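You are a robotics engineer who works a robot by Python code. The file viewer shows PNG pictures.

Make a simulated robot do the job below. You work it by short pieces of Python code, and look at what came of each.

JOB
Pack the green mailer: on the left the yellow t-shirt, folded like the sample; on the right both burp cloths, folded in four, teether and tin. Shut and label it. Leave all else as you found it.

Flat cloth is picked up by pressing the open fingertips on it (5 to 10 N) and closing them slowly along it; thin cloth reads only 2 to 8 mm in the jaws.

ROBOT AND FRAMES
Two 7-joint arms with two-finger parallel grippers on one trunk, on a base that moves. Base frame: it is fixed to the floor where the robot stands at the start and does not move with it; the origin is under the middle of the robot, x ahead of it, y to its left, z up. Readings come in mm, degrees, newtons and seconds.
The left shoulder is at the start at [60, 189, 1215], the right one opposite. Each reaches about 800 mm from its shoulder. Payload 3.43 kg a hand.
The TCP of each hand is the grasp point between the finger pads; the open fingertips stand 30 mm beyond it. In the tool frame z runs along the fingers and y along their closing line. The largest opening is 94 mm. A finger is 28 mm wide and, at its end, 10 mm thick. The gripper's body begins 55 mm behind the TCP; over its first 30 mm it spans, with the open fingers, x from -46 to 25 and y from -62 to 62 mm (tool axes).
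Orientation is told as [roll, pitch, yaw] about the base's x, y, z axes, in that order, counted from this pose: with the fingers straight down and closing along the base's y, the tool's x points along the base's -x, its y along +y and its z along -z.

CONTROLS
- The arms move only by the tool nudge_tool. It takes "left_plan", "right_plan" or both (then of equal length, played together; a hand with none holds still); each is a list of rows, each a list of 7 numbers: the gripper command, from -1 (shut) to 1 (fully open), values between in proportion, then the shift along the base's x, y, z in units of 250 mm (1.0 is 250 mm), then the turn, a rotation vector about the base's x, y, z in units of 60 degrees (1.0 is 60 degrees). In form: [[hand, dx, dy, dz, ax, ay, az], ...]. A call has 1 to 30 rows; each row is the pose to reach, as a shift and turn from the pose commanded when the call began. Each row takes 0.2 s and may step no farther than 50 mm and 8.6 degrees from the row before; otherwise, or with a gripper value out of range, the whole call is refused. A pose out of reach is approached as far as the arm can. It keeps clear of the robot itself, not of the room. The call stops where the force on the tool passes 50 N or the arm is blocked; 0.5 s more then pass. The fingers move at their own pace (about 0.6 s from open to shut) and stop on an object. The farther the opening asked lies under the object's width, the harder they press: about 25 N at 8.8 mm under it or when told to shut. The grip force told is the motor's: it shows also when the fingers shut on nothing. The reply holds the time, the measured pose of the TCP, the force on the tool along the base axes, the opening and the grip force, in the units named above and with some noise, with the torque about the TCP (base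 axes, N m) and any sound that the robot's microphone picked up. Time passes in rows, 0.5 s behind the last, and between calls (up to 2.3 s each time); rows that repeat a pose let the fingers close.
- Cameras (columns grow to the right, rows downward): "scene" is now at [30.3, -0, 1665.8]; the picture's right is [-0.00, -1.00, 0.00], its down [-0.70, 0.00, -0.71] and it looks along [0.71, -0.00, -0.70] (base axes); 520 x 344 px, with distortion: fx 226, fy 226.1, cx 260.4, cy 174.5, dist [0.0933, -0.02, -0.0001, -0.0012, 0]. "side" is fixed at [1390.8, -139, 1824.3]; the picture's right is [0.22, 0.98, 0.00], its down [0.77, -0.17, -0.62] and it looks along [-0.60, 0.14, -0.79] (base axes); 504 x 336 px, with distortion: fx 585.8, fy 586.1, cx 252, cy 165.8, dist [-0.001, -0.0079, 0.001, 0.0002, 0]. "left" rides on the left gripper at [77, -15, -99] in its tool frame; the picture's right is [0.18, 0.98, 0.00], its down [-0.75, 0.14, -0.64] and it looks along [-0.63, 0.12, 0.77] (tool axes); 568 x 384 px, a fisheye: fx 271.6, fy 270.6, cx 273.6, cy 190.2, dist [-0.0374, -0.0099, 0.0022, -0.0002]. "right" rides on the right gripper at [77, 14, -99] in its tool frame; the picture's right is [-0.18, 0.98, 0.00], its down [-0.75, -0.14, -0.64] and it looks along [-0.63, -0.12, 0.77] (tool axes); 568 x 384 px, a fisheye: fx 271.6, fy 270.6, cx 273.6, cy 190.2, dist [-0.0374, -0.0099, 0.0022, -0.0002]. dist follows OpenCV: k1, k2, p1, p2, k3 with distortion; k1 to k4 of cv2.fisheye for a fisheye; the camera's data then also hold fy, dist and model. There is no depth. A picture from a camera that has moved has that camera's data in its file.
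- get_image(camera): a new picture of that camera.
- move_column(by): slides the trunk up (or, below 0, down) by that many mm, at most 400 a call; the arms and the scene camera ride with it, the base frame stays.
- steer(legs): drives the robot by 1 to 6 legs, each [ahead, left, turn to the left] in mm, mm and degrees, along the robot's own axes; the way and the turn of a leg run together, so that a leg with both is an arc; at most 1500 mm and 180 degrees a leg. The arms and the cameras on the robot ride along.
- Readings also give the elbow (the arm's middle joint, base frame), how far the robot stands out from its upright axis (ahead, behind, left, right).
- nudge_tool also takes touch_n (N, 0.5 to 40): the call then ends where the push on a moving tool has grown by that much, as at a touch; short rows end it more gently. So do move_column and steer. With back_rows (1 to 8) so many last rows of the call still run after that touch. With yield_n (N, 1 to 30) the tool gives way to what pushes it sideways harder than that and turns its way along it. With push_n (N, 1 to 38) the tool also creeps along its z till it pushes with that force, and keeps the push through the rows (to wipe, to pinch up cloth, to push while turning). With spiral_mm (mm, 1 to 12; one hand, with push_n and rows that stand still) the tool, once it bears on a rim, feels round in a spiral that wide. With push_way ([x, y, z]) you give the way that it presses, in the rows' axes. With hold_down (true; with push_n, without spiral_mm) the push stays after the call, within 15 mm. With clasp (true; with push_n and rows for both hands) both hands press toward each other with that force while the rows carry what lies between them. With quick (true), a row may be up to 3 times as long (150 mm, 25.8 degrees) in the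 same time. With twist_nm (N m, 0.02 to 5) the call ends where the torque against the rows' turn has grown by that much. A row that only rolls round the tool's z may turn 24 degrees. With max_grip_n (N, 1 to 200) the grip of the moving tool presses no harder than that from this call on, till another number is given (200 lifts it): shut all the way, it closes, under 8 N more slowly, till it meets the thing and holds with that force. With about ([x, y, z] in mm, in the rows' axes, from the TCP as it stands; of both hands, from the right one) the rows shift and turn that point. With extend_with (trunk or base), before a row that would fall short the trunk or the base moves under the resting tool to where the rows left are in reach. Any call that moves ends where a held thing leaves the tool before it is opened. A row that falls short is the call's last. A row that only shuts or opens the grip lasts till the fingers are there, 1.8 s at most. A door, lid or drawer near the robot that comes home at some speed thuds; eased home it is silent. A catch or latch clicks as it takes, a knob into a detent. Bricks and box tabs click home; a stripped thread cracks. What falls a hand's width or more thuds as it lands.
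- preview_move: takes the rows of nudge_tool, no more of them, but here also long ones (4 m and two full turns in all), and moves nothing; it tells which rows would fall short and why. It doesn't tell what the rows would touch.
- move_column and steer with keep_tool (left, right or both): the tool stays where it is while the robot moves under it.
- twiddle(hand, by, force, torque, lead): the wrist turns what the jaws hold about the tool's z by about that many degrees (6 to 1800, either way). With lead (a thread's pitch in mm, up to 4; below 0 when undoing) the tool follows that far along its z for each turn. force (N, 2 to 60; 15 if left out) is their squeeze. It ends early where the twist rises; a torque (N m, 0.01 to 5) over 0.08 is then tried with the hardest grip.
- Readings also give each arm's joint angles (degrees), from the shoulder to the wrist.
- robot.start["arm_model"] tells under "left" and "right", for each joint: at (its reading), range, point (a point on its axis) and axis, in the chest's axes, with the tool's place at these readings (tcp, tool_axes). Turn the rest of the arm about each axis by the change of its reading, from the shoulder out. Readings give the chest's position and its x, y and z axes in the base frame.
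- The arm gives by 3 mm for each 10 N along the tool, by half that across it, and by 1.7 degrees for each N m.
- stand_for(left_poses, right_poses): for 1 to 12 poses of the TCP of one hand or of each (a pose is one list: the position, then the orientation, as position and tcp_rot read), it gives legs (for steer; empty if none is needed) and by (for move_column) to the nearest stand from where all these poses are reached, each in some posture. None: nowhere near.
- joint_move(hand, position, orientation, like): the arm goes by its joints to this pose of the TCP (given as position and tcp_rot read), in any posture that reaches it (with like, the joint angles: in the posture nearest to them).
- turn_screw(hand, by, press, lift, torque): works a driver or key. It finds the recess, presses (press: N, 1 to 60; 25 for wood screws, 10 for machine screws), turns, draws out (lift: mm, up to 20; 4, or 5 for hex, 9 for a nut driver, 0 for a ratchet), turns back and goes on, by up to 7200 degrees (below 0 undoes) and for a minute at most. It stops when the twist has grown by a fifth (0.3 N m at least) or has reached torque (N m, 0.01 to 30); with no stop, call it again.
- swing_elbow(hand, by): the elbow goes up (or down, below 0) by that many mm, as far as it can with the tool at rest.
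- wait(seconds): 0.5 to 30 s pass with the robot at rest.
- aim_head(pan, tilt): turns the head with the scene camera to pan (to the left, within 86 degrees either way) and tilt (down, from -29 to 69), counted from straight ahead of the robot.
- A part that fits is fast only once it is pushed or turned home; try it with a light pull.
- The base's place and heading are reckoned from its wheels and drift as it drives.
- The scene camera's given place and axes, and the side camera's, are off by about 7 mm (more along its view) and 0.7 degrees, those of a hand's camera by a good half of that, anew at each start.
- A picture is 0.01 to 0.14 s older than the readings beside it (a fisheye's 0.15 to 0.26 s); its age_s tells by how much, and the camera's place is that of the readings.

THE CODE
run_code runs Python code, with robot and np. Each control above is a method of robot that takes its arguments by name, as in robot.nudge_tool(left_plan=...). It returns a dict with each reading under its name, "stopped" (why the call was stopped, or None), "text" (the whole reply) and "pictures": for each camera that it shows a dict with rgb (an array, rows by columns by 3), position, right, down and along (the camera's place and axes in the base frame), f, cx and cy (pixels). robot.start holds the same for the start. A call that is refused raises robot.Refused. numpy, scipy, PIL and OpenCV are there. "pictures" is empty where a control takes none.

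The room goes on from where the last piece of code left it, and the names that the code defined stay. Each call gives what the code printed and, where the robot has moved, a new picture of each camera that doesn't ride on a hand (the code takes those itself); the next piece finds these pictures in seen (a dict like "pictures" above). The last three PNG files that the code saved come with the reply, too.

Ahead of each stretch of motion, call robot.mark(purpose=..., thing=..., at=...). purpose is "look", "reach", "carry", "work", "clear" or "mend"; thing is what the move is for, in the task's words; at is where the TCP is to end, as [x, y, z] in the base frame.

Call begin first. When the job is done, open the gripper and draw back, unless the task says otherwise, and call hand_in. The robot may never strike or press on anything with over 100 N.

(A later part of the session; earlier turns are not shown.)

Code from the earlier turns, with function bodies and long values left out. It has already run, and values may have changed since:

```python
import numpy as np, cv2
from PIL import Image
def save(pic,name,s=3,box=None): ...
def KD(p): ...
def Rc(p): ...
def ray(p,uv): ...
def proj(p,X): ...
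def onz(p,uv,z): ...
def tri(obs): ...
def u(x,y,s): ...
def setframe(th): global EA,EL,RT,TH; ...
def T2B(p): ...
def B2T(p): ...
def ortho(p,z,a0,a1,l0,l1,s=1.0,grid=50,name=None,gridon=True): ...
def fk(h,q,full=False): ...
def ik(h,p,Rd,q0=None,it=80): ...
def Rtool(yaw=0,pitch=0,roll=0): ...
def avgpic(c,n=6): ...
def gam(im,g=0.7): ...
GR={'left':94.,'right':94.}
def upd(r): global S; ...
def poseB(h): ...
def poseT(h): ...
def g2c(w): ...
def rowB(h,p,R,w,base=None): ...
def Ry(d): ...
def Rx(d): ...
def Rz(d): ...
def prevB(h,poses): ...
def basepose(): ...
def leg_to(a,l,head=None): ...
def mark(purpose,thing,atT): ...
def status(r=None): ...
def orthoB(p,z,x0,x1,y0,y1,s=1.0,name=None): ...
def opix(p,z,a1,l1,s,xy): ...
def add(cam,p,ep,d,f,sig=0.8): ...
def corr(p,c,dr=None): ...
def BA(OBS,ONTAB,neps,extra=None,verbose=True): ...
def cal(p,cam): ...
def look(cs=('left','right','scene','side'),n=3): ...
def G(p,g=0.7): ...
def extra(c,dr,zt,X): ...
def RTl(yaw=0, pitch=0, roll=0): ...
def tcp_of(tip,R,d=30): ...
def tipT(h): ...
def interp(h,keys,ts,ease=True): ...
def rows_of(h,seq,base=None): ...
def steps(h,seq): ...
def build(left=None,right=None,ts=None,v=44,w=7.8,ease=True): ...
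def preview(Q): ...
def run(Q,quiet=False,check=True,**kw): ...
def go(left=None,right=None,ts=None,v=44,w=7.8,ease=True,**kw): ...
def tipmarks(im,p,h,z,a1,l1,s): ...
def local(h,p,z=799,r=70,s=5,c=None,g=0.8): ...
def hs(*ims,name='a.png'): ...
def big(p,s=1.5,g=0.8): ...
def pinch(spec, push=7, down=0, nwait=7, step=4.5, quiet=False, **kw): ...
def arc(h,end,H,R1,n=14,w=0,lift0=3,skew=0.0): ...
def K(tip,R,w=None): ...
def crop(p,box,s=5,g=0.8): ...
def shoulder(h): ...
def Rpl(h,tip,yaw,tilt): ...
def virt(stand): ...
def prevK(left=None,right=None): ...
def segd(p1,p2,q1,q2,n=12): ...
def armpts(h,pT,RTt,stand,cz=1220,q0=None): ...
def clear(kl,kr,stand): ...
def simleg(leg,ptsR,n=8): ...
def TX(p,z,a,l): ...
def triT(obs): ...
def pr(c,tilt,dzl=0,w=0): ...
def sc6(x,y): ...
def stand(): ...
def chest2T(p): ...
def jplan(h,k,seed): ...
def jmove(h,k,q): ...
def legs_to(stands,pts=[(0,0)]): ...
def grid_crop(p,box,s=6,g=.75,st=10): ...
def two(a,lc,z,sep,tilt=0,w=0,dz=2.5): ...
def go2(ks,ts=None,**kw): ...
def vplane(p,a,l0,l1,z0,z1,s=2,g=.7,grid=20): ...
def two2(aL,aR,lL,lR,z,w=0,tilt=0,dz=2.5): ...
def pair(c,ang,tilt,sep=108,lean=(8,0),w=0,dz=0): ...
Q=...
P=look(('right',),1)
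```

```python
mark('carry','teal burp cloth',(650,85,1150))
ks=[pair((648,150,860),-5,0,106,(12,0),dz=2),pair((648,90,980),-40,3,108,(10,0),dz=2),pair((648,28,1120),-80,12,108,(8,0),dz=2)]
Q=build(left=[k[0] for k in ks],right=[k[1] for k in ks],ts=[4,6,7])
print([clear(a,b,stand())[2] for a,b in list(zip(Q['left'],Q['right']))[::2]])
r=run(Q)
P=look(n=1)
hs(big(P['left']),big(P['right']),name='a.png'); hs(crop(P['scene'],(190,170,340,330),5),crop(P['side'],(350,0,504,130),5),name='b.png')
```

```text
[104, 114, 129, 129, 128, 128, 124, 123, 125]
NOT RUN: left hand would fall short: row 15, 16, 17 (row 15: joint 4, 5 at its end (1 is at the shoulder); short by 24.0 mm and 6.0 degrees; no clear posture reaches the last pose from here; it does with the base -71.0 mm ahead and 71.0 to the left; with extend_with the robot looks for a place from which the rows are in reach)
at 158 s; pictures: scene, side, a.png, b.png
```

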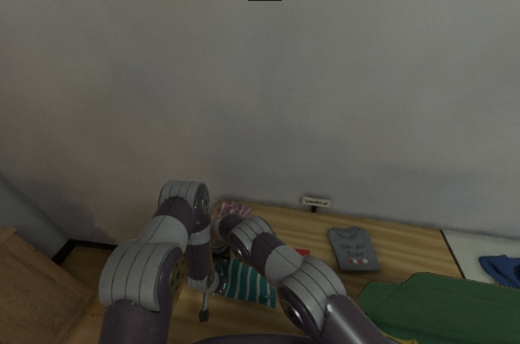

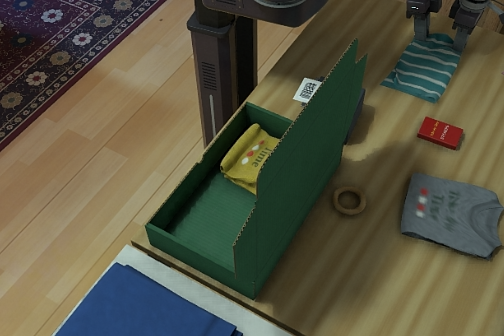

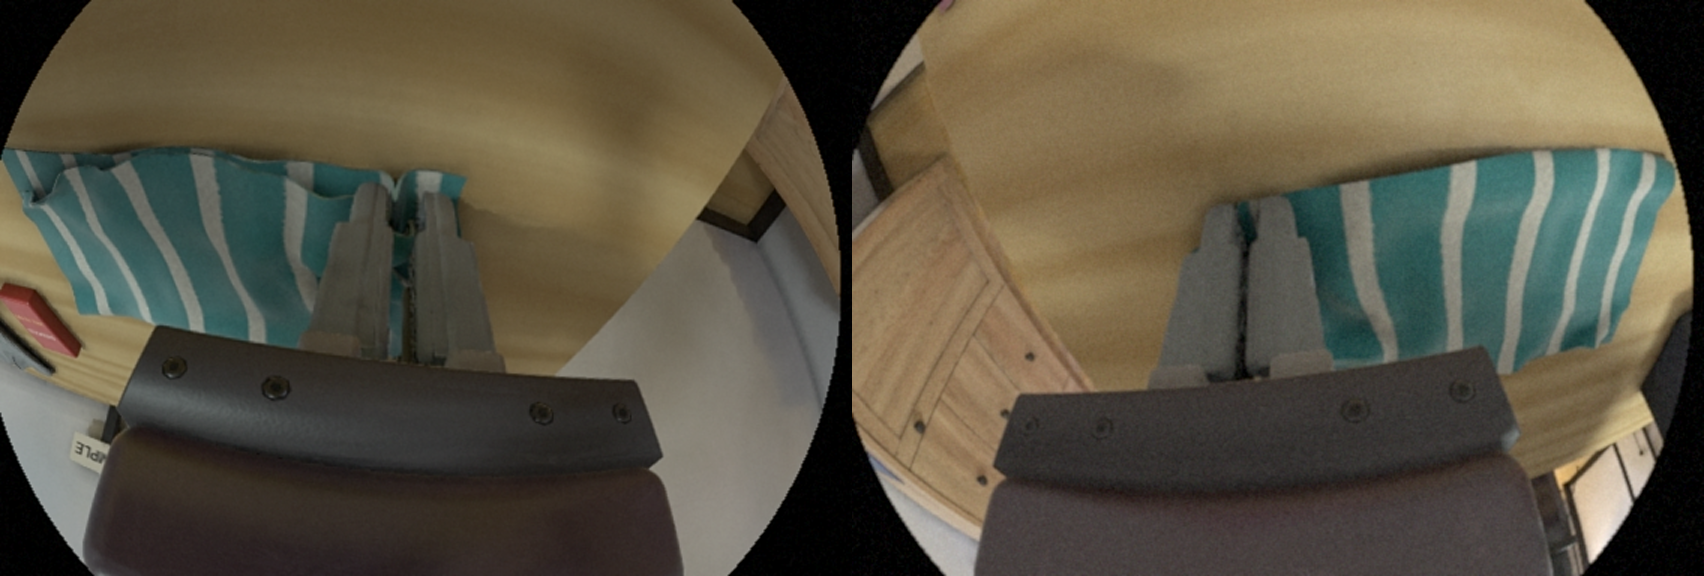

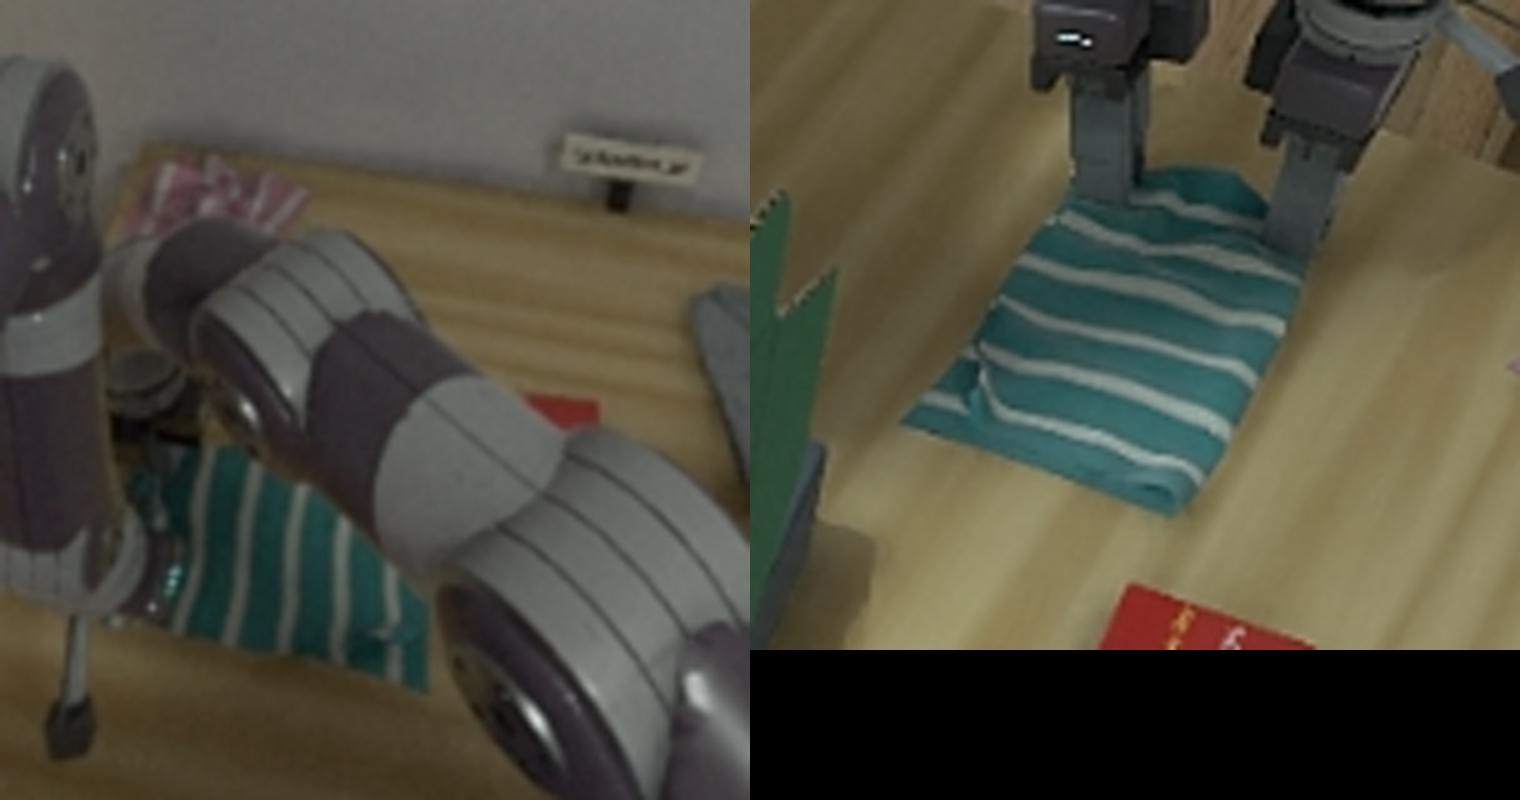

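```python
def Rpl(h,tip,yaw,tilt,st_=None):
    st_=stand() if st_ is None else st_
    sh=np.array([st_[0],st_[1],0])+Rz(st_[2])@[58,188.8 if h=='left' else -188.8,0]
    d=np.array(tip,float)-sh; az=np.degrees(np.arctan2(d[1],d[0]))
    return Rz(az)@Ry(tilt)@Rz(-az)@RTl(yaw)
def pairp(c,ang,tl,tr,sep=108,w=0,dz=2,st_=None):
    M=Rz(ang); c=np.array(c,float); a=c+M@[-sep/2,0,0]; b=c+M@[sep/2,0,dz]
    return K(a,Rpl('left',a,ang,-tl,st_),w),K(b,Rpl('right',b,ang+179,-tr,st_),w)
for far in [0,20,40]:
    ks=[pairp((648,150,860),-5,12,0,106),pairp((650+far/2,95,980),-42,10,4),pairp((660+far,35,1120),-80,12,12)]
    Q=build(left=[k[0] for k in ks],right=[k[1] for k in ks],ts=[4,6,7])
    t=preview(Q); print(far,t[:200],[clear(a,b,stand())[2] for a,b in list(zip(Q['left'],Q['right']))[::2]])
    if 'short' not in t: break
r=run(Q)
P=look(n=1)
hs(big(P['left']),big(P['right']),name='a.png'); hs(crop(P['scene'],(190,170,340,330),5),crop(P['side'],(350,0,504,130),5),name='b.png')
```

```text
0 every row is in reach [103, 110, 122, 126, 123, 123, 122, 125, 127]
rows 17
  | left joints allow a turn about the tool's z of: [100.0, -240.0]
  | right joints allow a turn about the tool's z of: [230.0, -100.0]
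  | stops so far: 1
left T [ 645.    89.2 1147.5] rpy [ 11.   -4.5 -80.4] z-axis [ 0.2  -0.04 -0.98] F [ 0.3 -1.8 -0.1] w 10.5 gf 22.1 q [-21  10   3 126   1  29 -70]
right T [ 664.2  -23.9 1148. ] rpy [-10.7  -4.9  99.5] z-axis [ 0.17  0.11 -0.98] F [-0.6  2.1 -0.5] w 2.3 gf 6.9 q [-24   0  22 114   0  32 -65]
base [283.  -40.7] 10.2 chest z 1226.0 t 161.4
at 163 s; pictures: scene, side, a.png, b.png
```

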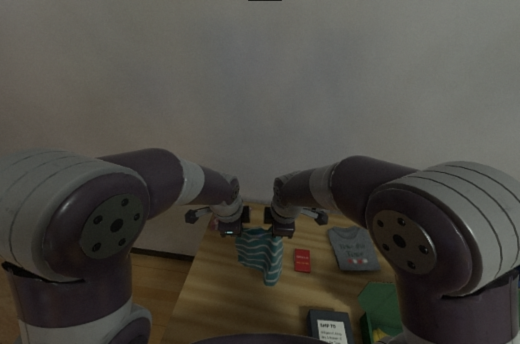

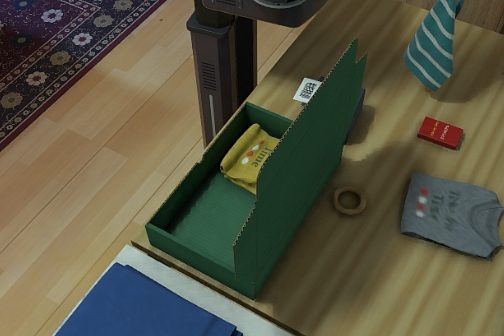

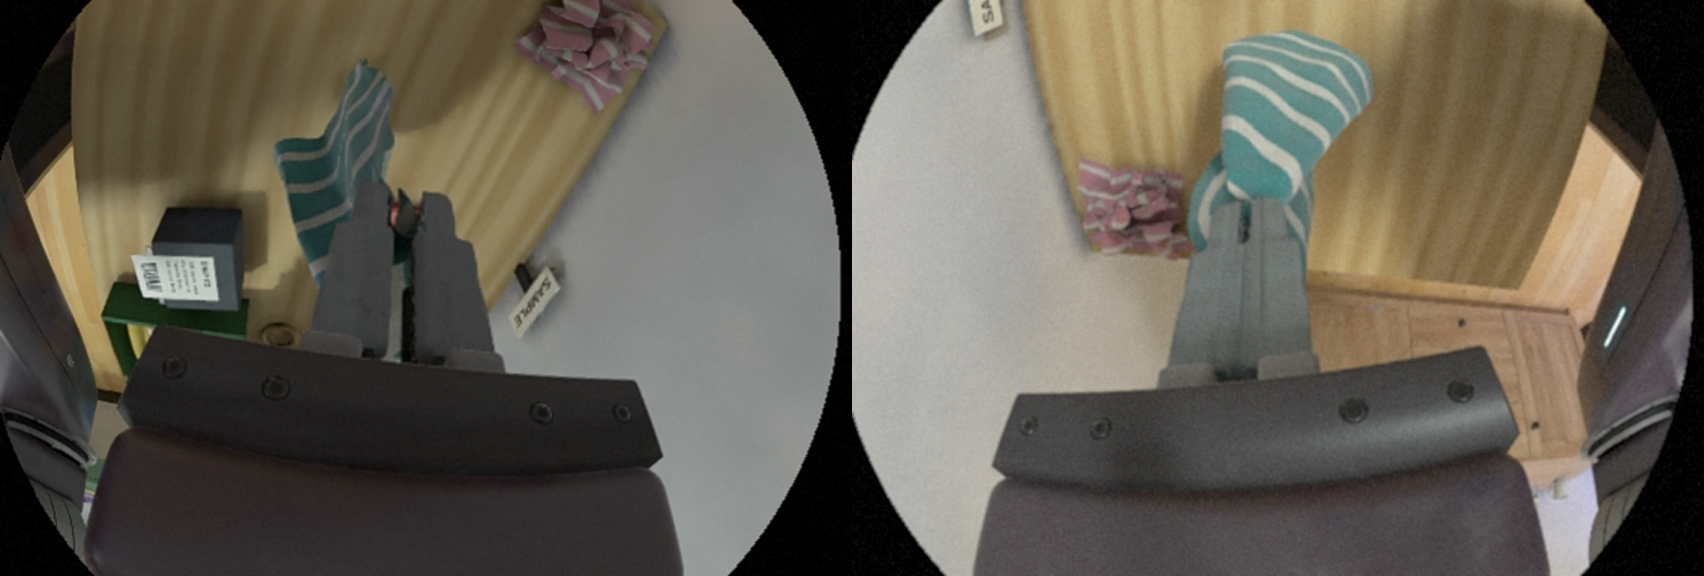

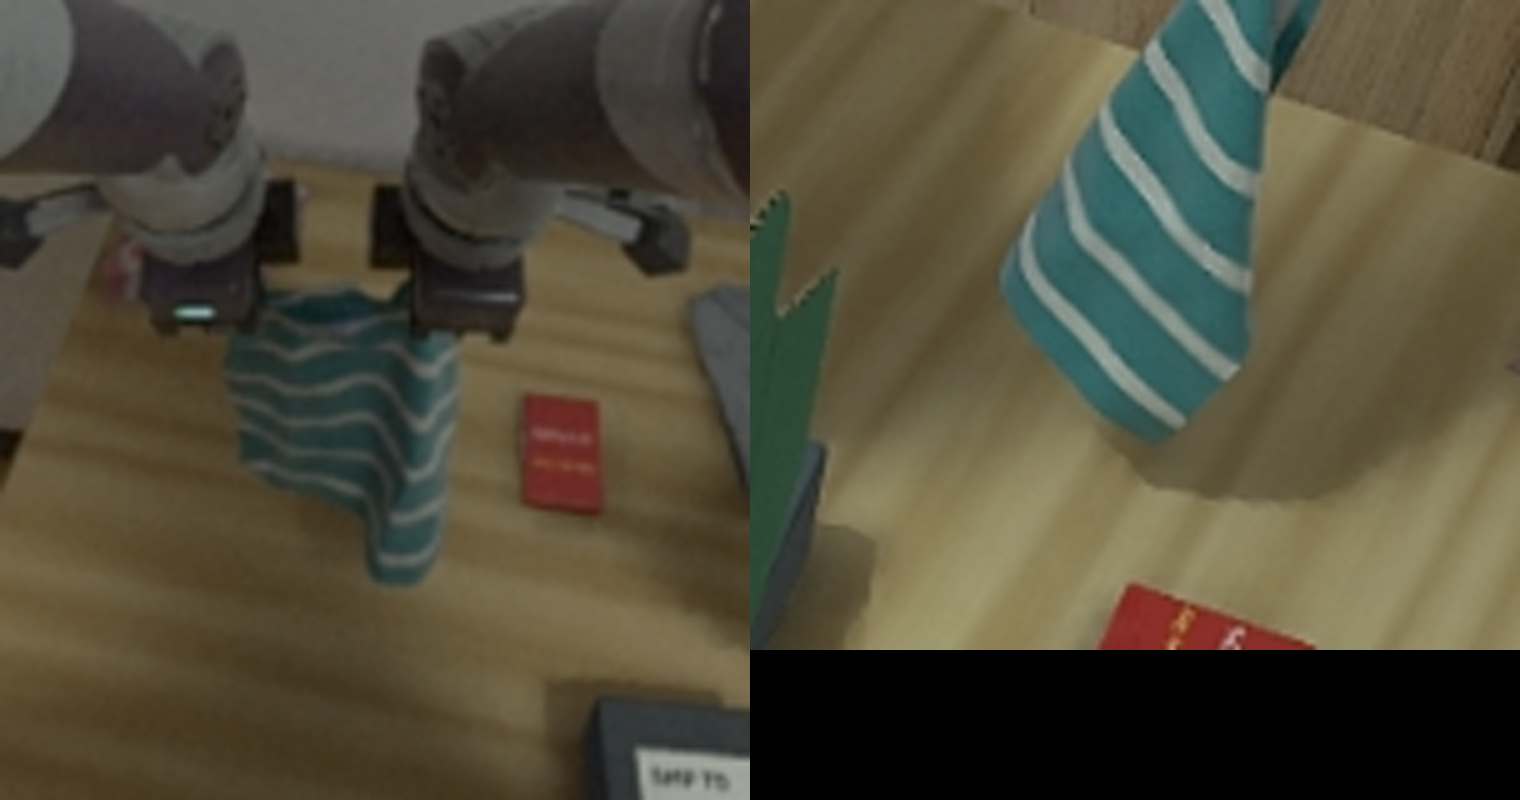

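```python
mark('mend','teal burp cloth',(590,75,880))
ks=[pairp((760,28,1092),-84,22,22,103),pairp((832,25,1038),-88,32,32,103),pairp((822,25,1012),-90,30,30,103),pairp((768,25,990),-90,24,24,103),pairp((680,25,925),-90,14,14,103),pairp((595,25,850),-90,8,8,103)]
Q=build(left=[k[0] for k in ks],right=[k[1] for k in ks],ts=[5,5,3,4,6,6])
print([clear(a,b,stand())[2] for a,b in list(zip(Q['left'],Q['right']))[::3]])
r=run(Q)
P=look(n=1)
hs(big(P['left']),big(P['right']),name='a.png'); hs(ortho(G(P['scene']),802,540,860,-100,160,2.6,grid=20),ortho(G(P['side']),802,540,860,-100,160,2.6,grid=20),name='b.png')
```

```text
[129, 130, 133, 136, 135, 133, 130, 125, 122, 119]
rows 29
  | left joints allow a turn about the tool's z of: [90.0, -360.0]
  | right joints allow a turn about the tool's z of: [150.0, -280.0]
  | stops so far: 1
left T [589.   78.1 879.8] rpy [  7.6  -2.  -90. ] z-axis [ 0.13 -0.03 -0.99] F [-0.  -0.1  0.1] w 10.5 gf 21.5 q [-26  15  74  85   4  -2 -78]
right T [591.  -29.1 882.3] rpy [-5.6 -5.6 89.1] z-axis [ 0.1   0.1  -0.99] F [-0.6  0.4  0. ] w 2.3 gf 6.7 q [-31   8  83  80  22   1 -70]
base [283.1 -40.7] 10.2 chest z 1227.4 t 171.2
at 171 s; pictures: scene, side, a.png, b.png
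```

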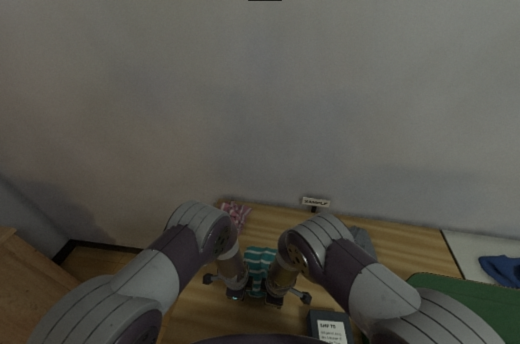

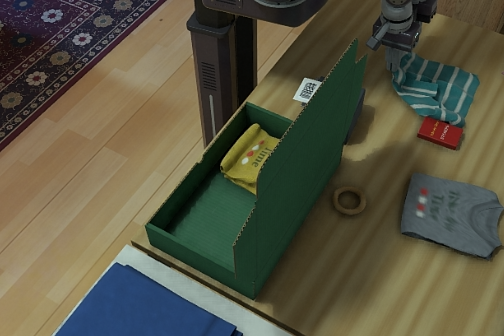

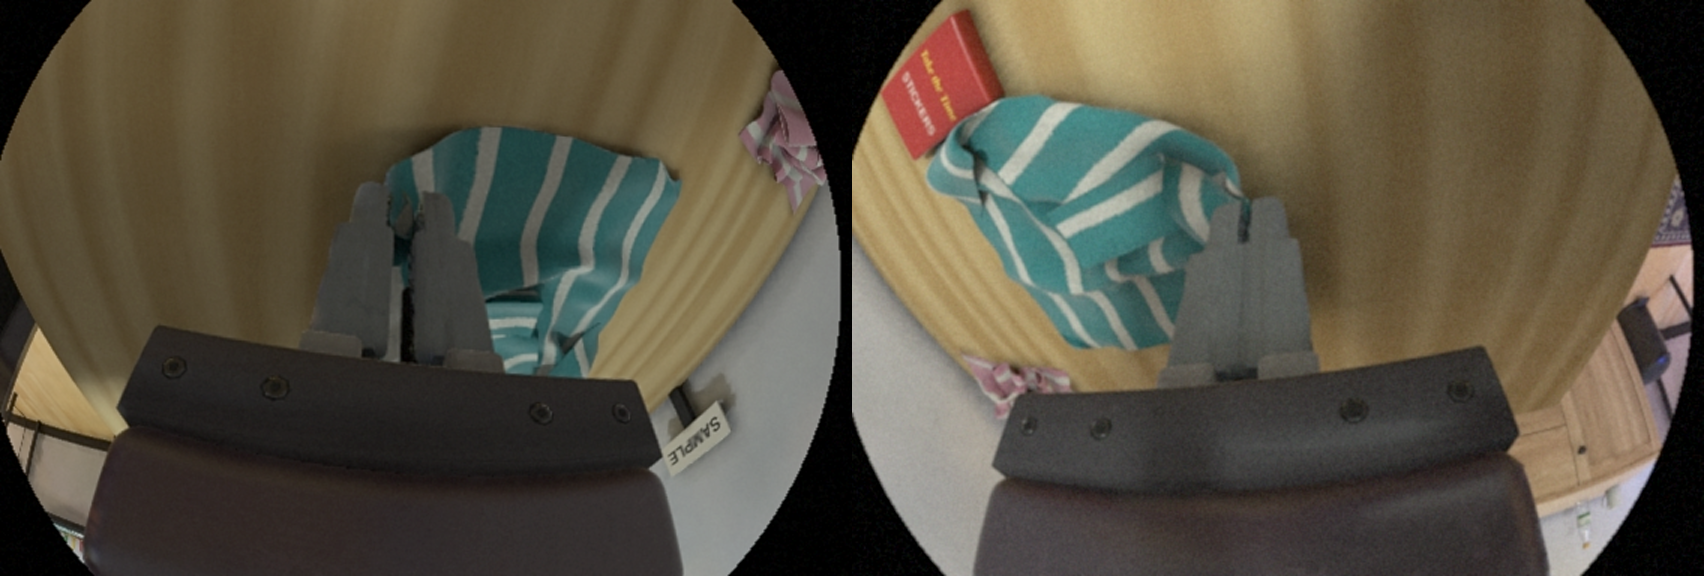

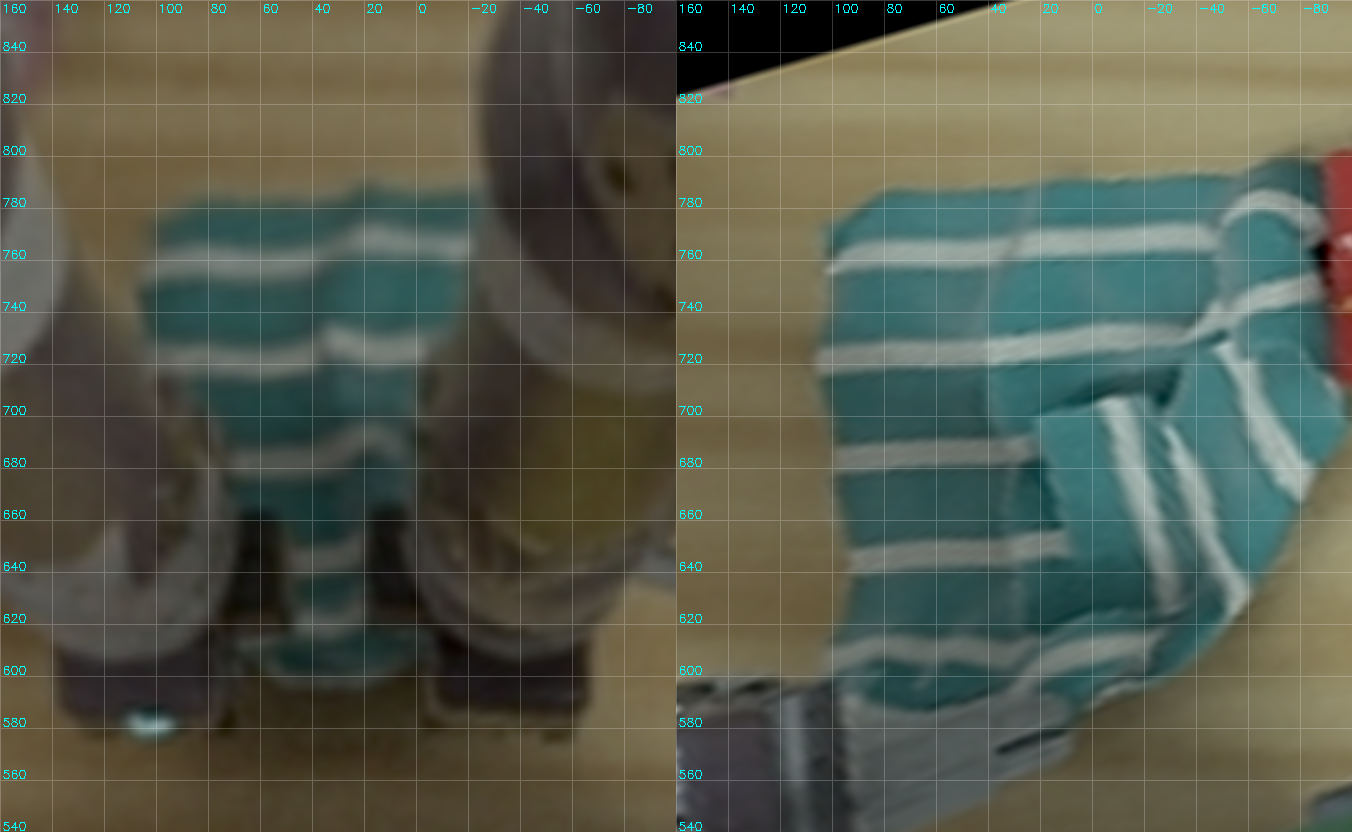

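```python
mark('mend','teal burp cloth',(690,-10,925))
r=go(left=[K((595,80,835),RTl(-90),0),K((595,90,830),RTl(-90),0),K((600,185,830),RTl(-90),0)],
     right=[K((595,-26,822),RTl(89),0),K((595,-28,826),RTl(89),30),K((680,-10,900),RTl(89),34)],ts=[3,3,6])
P=look(n=2)
hs(big(P['left']),big(P['right']),name='a.png'); hs(ortho(G(P['scene']),805,540,860,-100,220,2.4,grid=20),ortho(G(P['side']),805,540,860,-100,220,2.4,grid=20),name='b.png')
```

```text
rows 12
  | left joints allow a turn about the tool's z of: [240.0, -360.0]
  | right joints allow a turn about the tool's z of: [230.0, -120.0]
  | stops so far: 1
left T [600.1 185.7 859.7] rpy [  0.2   0.1 -90. ] z-axis [ 0.  0. -1.] F [-0.2  0.1  0.1] w 10.5 gf 21.8 q [ -4  36  51  93 -10   0 -86]
right T [680.4  -9.7 930. ] rpy [-0.2 -0.1 88.9] z-axis [ 0.  0. -1.] F [ 0.1 -0.   0.3] w 33.5 gf 0.0 q [-24  49   8 110   0  13 -54]
base [283.  -40.7] 10.2 chest z 1231.2 t 175.6
at 176 s; pictures: scene, side, a.png, b.png
```

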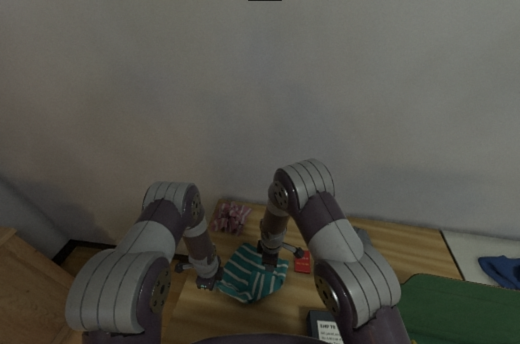

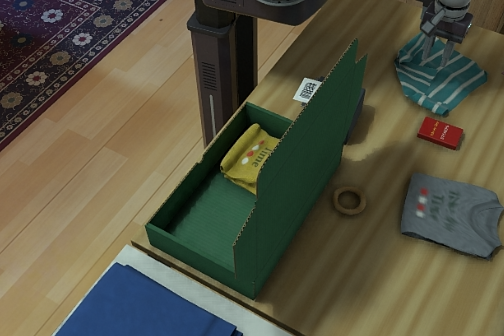

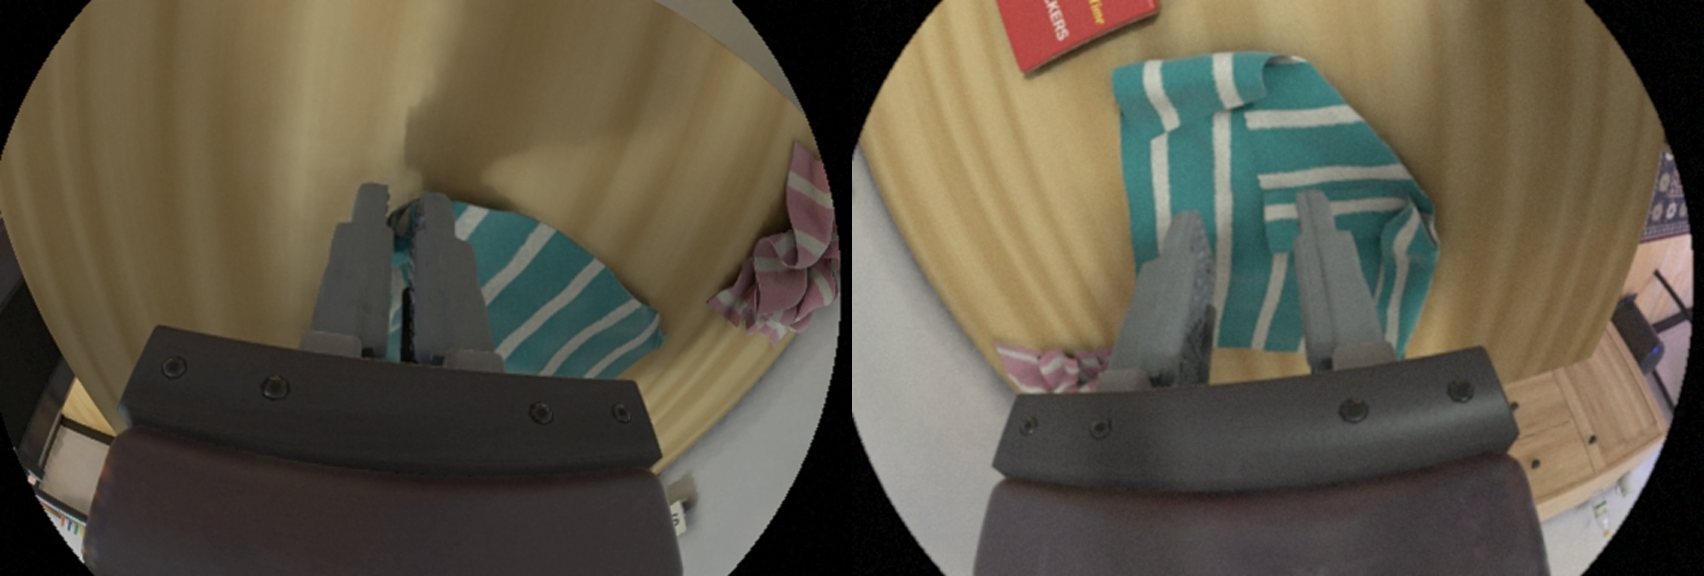

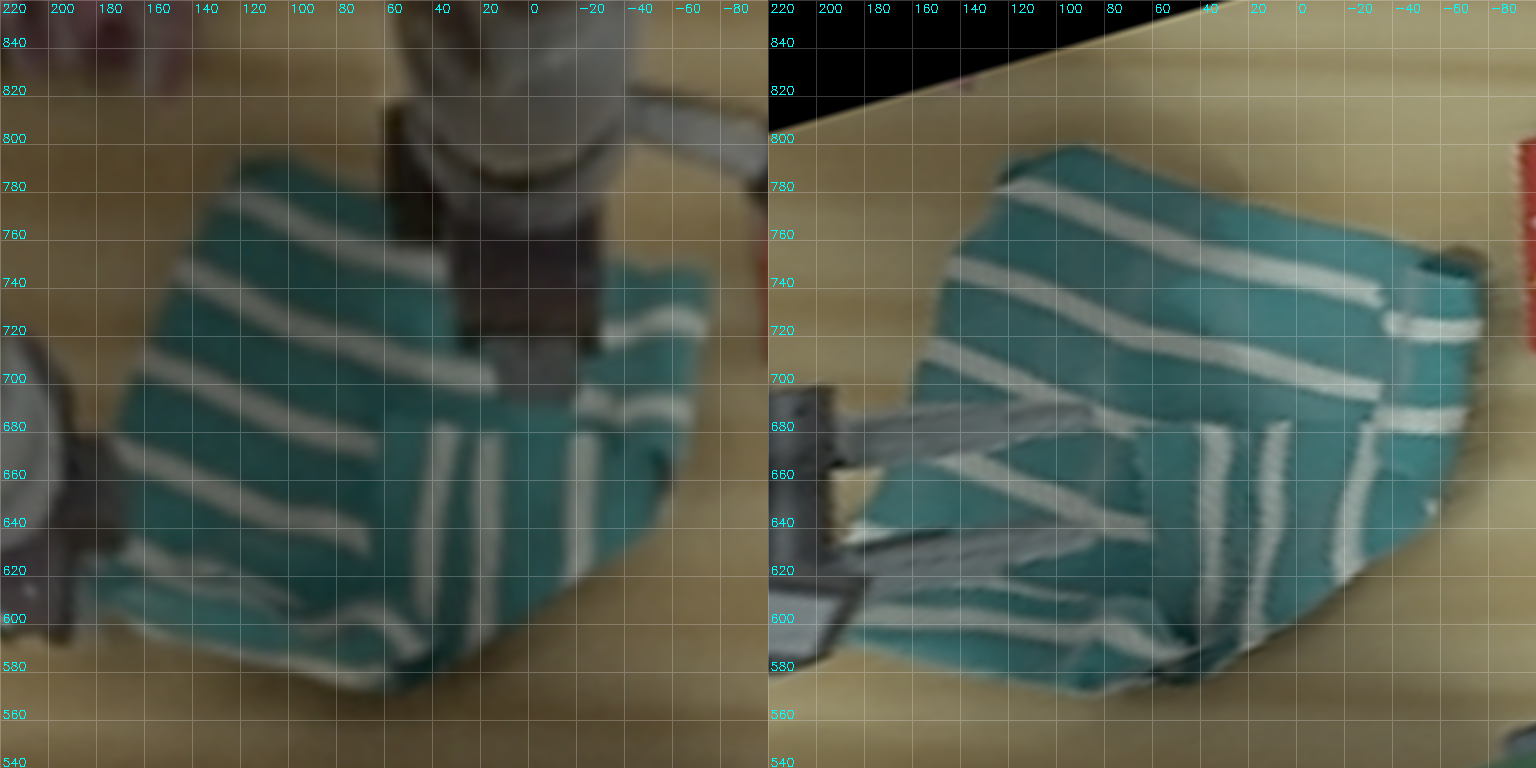

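```python
hs(crop(P['right'],(160,20,410,250),4),ortho(G(P['right']),805,560,780,-90,130,4,grid=20),name='a.png')
hs(crop(P['side'],(385,20,495,125),8),crop(P['scene'],(205,230,300,315),8),name='b.png')
```

```text
at 176 s; pictures: a.png, b.png
```

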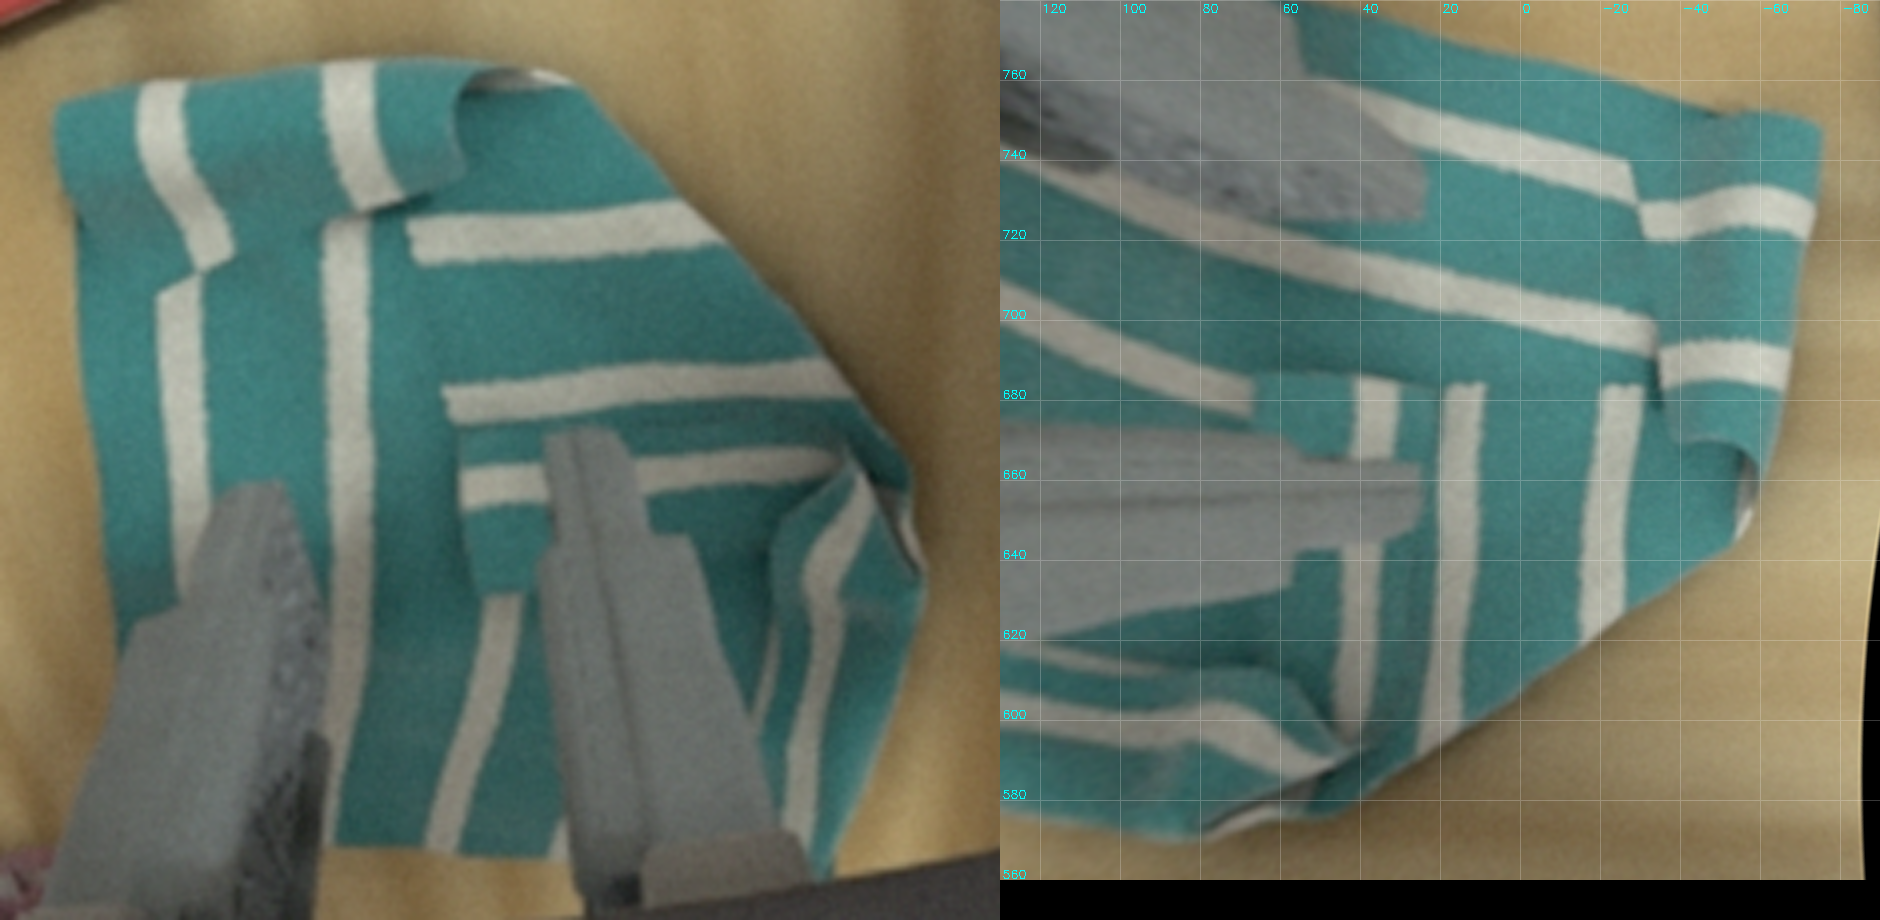

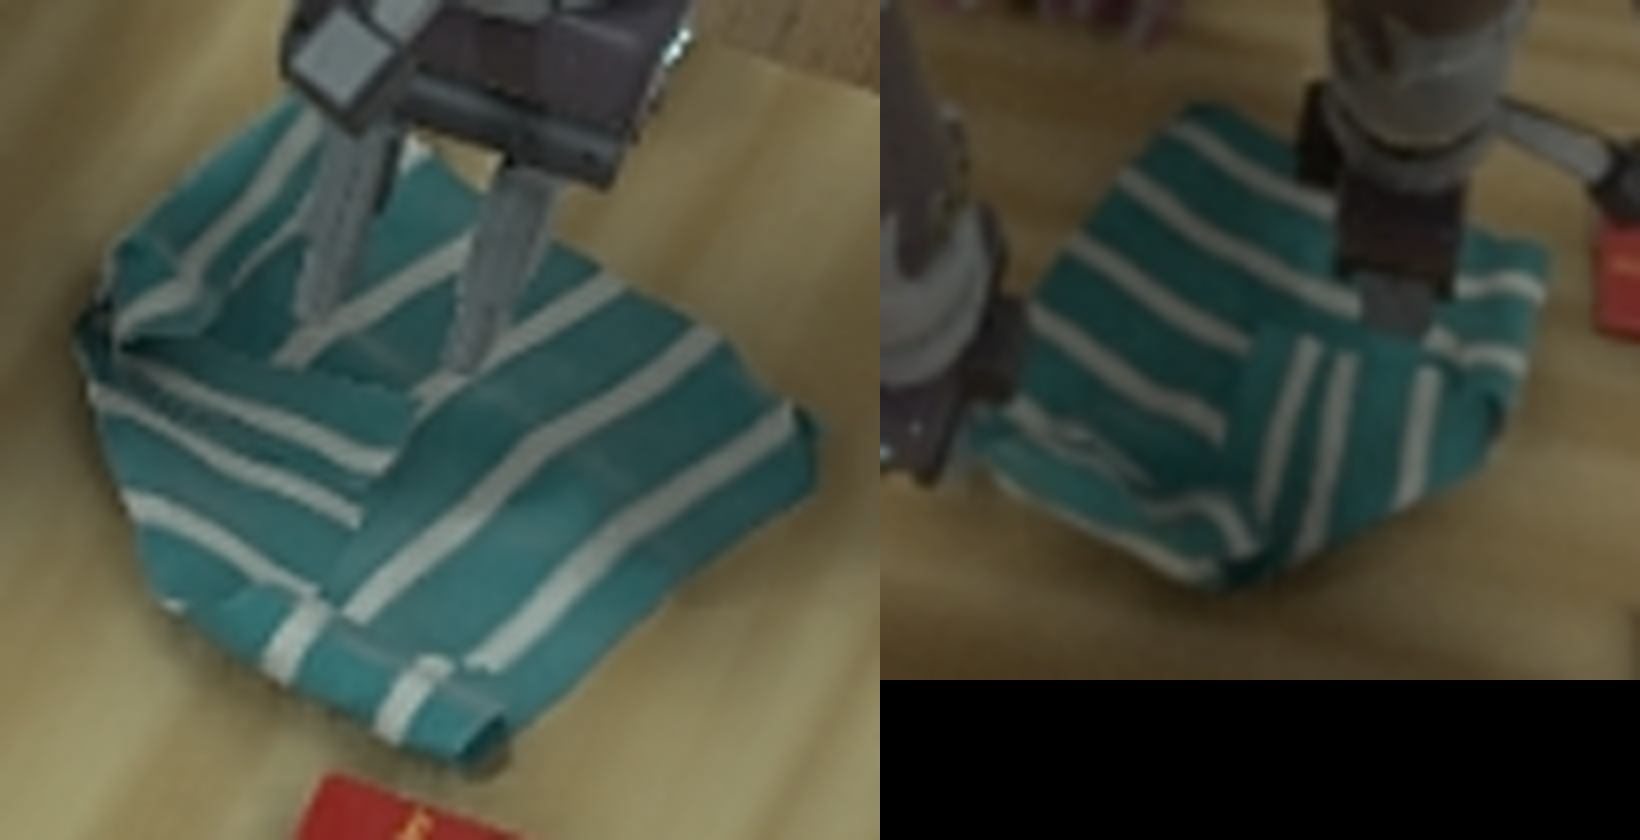

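```python
mark('mend','teal burp cloth',(670,45,850))
Q=build(left=[K((585,200,830),RTl(-90),0),K((585,200,830),RTl(-90),0)],right=[K((672,35,860),RTl(160),24),K((670,45,824),RTl(179),22)],ts=[9,4])
print([clear(a,b,stand())[2] for a,b in list(zip(Q['left'],Q['right']))[::3]])
r=run(Q)
P=look(('right','side'),2)
hs(crop(P['right'],(150,40,390,250),3.4),local('right',P['right'],806,70,5),name='a.png')
```

```text
[211, 207, 202, 195, 187, 178]
rows 17
  | left joints allow a turn about the tool's z of: [230.0, -360.0]
  | right joints allow a turn about the tool's z of: [310.0, -30.0]
  | stops so far: 1
left T [586.4 199.2 860.1] rpy [  0.1   0.  -90. ] z-axis [ 0.  0. -1.] F [-0.1 -0.1 -0.1] w 10.5 gf 21.5 q [ -1  31  58  91 -12   0 -86]
right T [670.6  45.5 853.9] rpy [  0.3   0.  178.9] z-axis [-0.   -0.01 -1.  ] F [ 0.1 -0.1  0.4] w 21.4 gf 0.1 q [ -32   63   10   95   -1   12 -136]
base [283.  -40.7] 10.2 chest z 1231.2 t 180.0
at 180 s; pictures: scene, side, a.png
```

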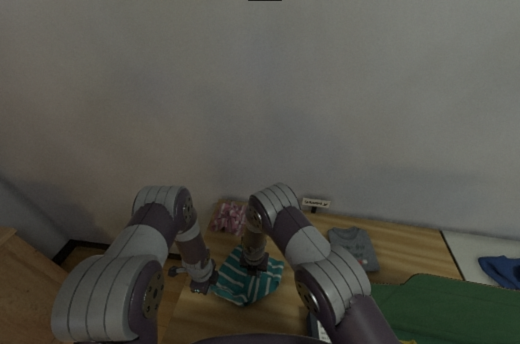

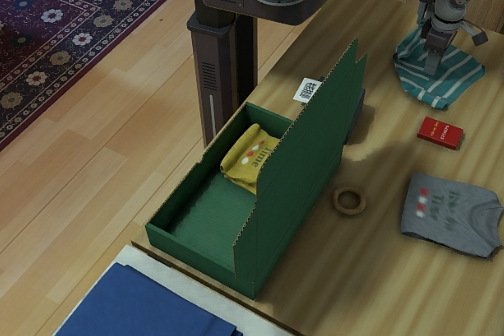

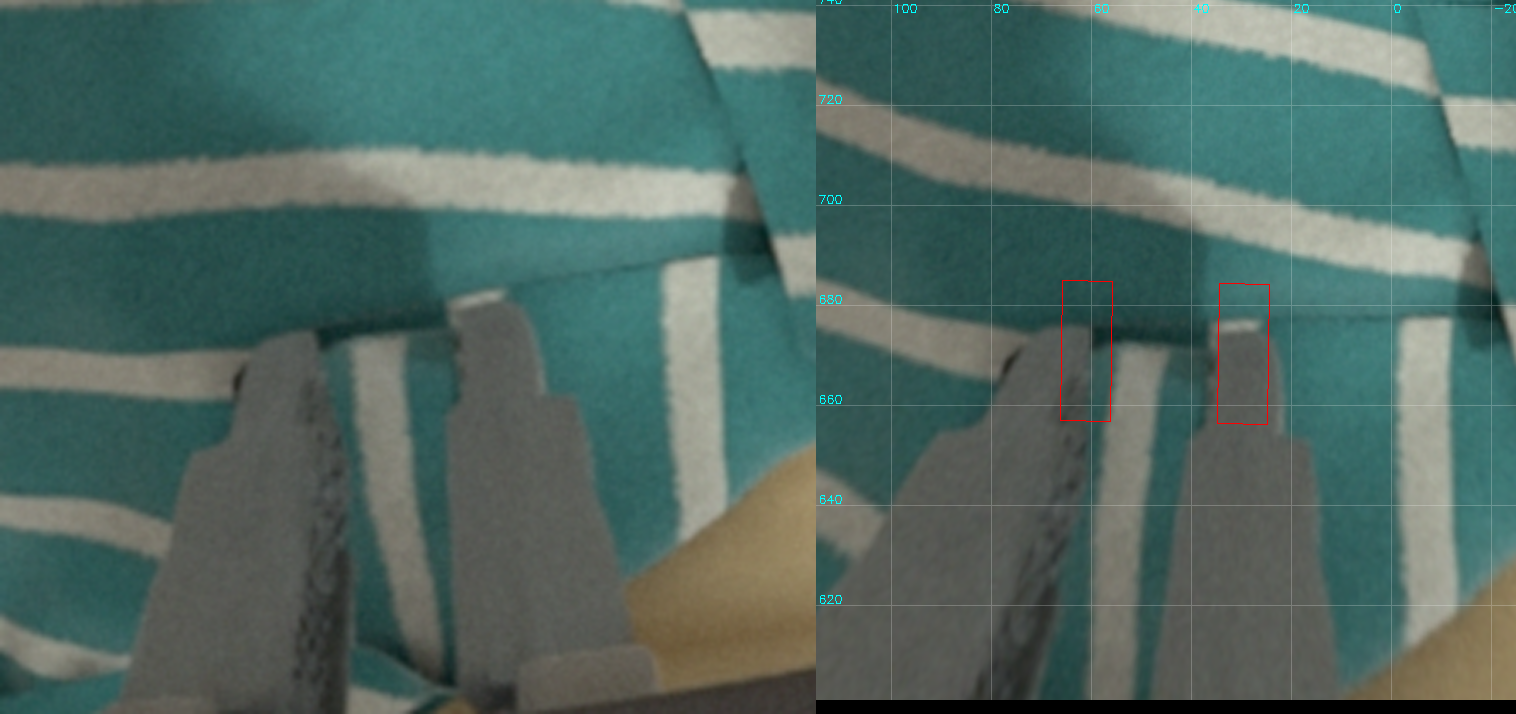

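```python
import inspect
print(GR)
print(stand(), tipT('left'), tipT('right'))
```

```text
{'left': np.float64(0.0), 'right': np.float64(22.0)}
(np.float64(283.03389368860326), np.float64(-40.658517231552274), np.float64(10.199999999999996)) [586.47201189 199.20690677 830.10004569] [670.56387329  45.3064259  823.90041123]
at 180 s; pictures: none, as the robot has not moved
```

```python
P=look()
hs(big(P['left']['rgb'],1.5) if False else P['left']['rgb'],P['right']['rgb'],name='a.png')
hs(ortho(G(P['scene'],0.8),799,400,1020,-250,320,1.4),ortho(G(P['side'],0.8),799,400,1020,-250,320,1.4),name='b.png')
Image.fromarray(local('right',P['right'],799,110,4)).save('c.png')
status()
```

```text
left T [586.4 199.2 860.1] rpy [  0.1   0.  -90. ] z-axis [ 0.  0. -1.] F [-0.1 -0.1 -0.1] w 10.5 gf 21.5 q [ -1  31  58  91 -12   0 -86]
right T [670.6  45.5 853.9] rpy [  0.3   0.  178.9] z-axis [-0.   -0.01 -1.  ] F [ 0.1 -0.1  0.4] w 21.4 gf 0.1 q [ -32   63   10   95   -1   12 -136]
base [283.  -40.7] 10.2 chest z 1231.2 t 180.0
at 180 s; pictures: a.png, b.png, c.png
```

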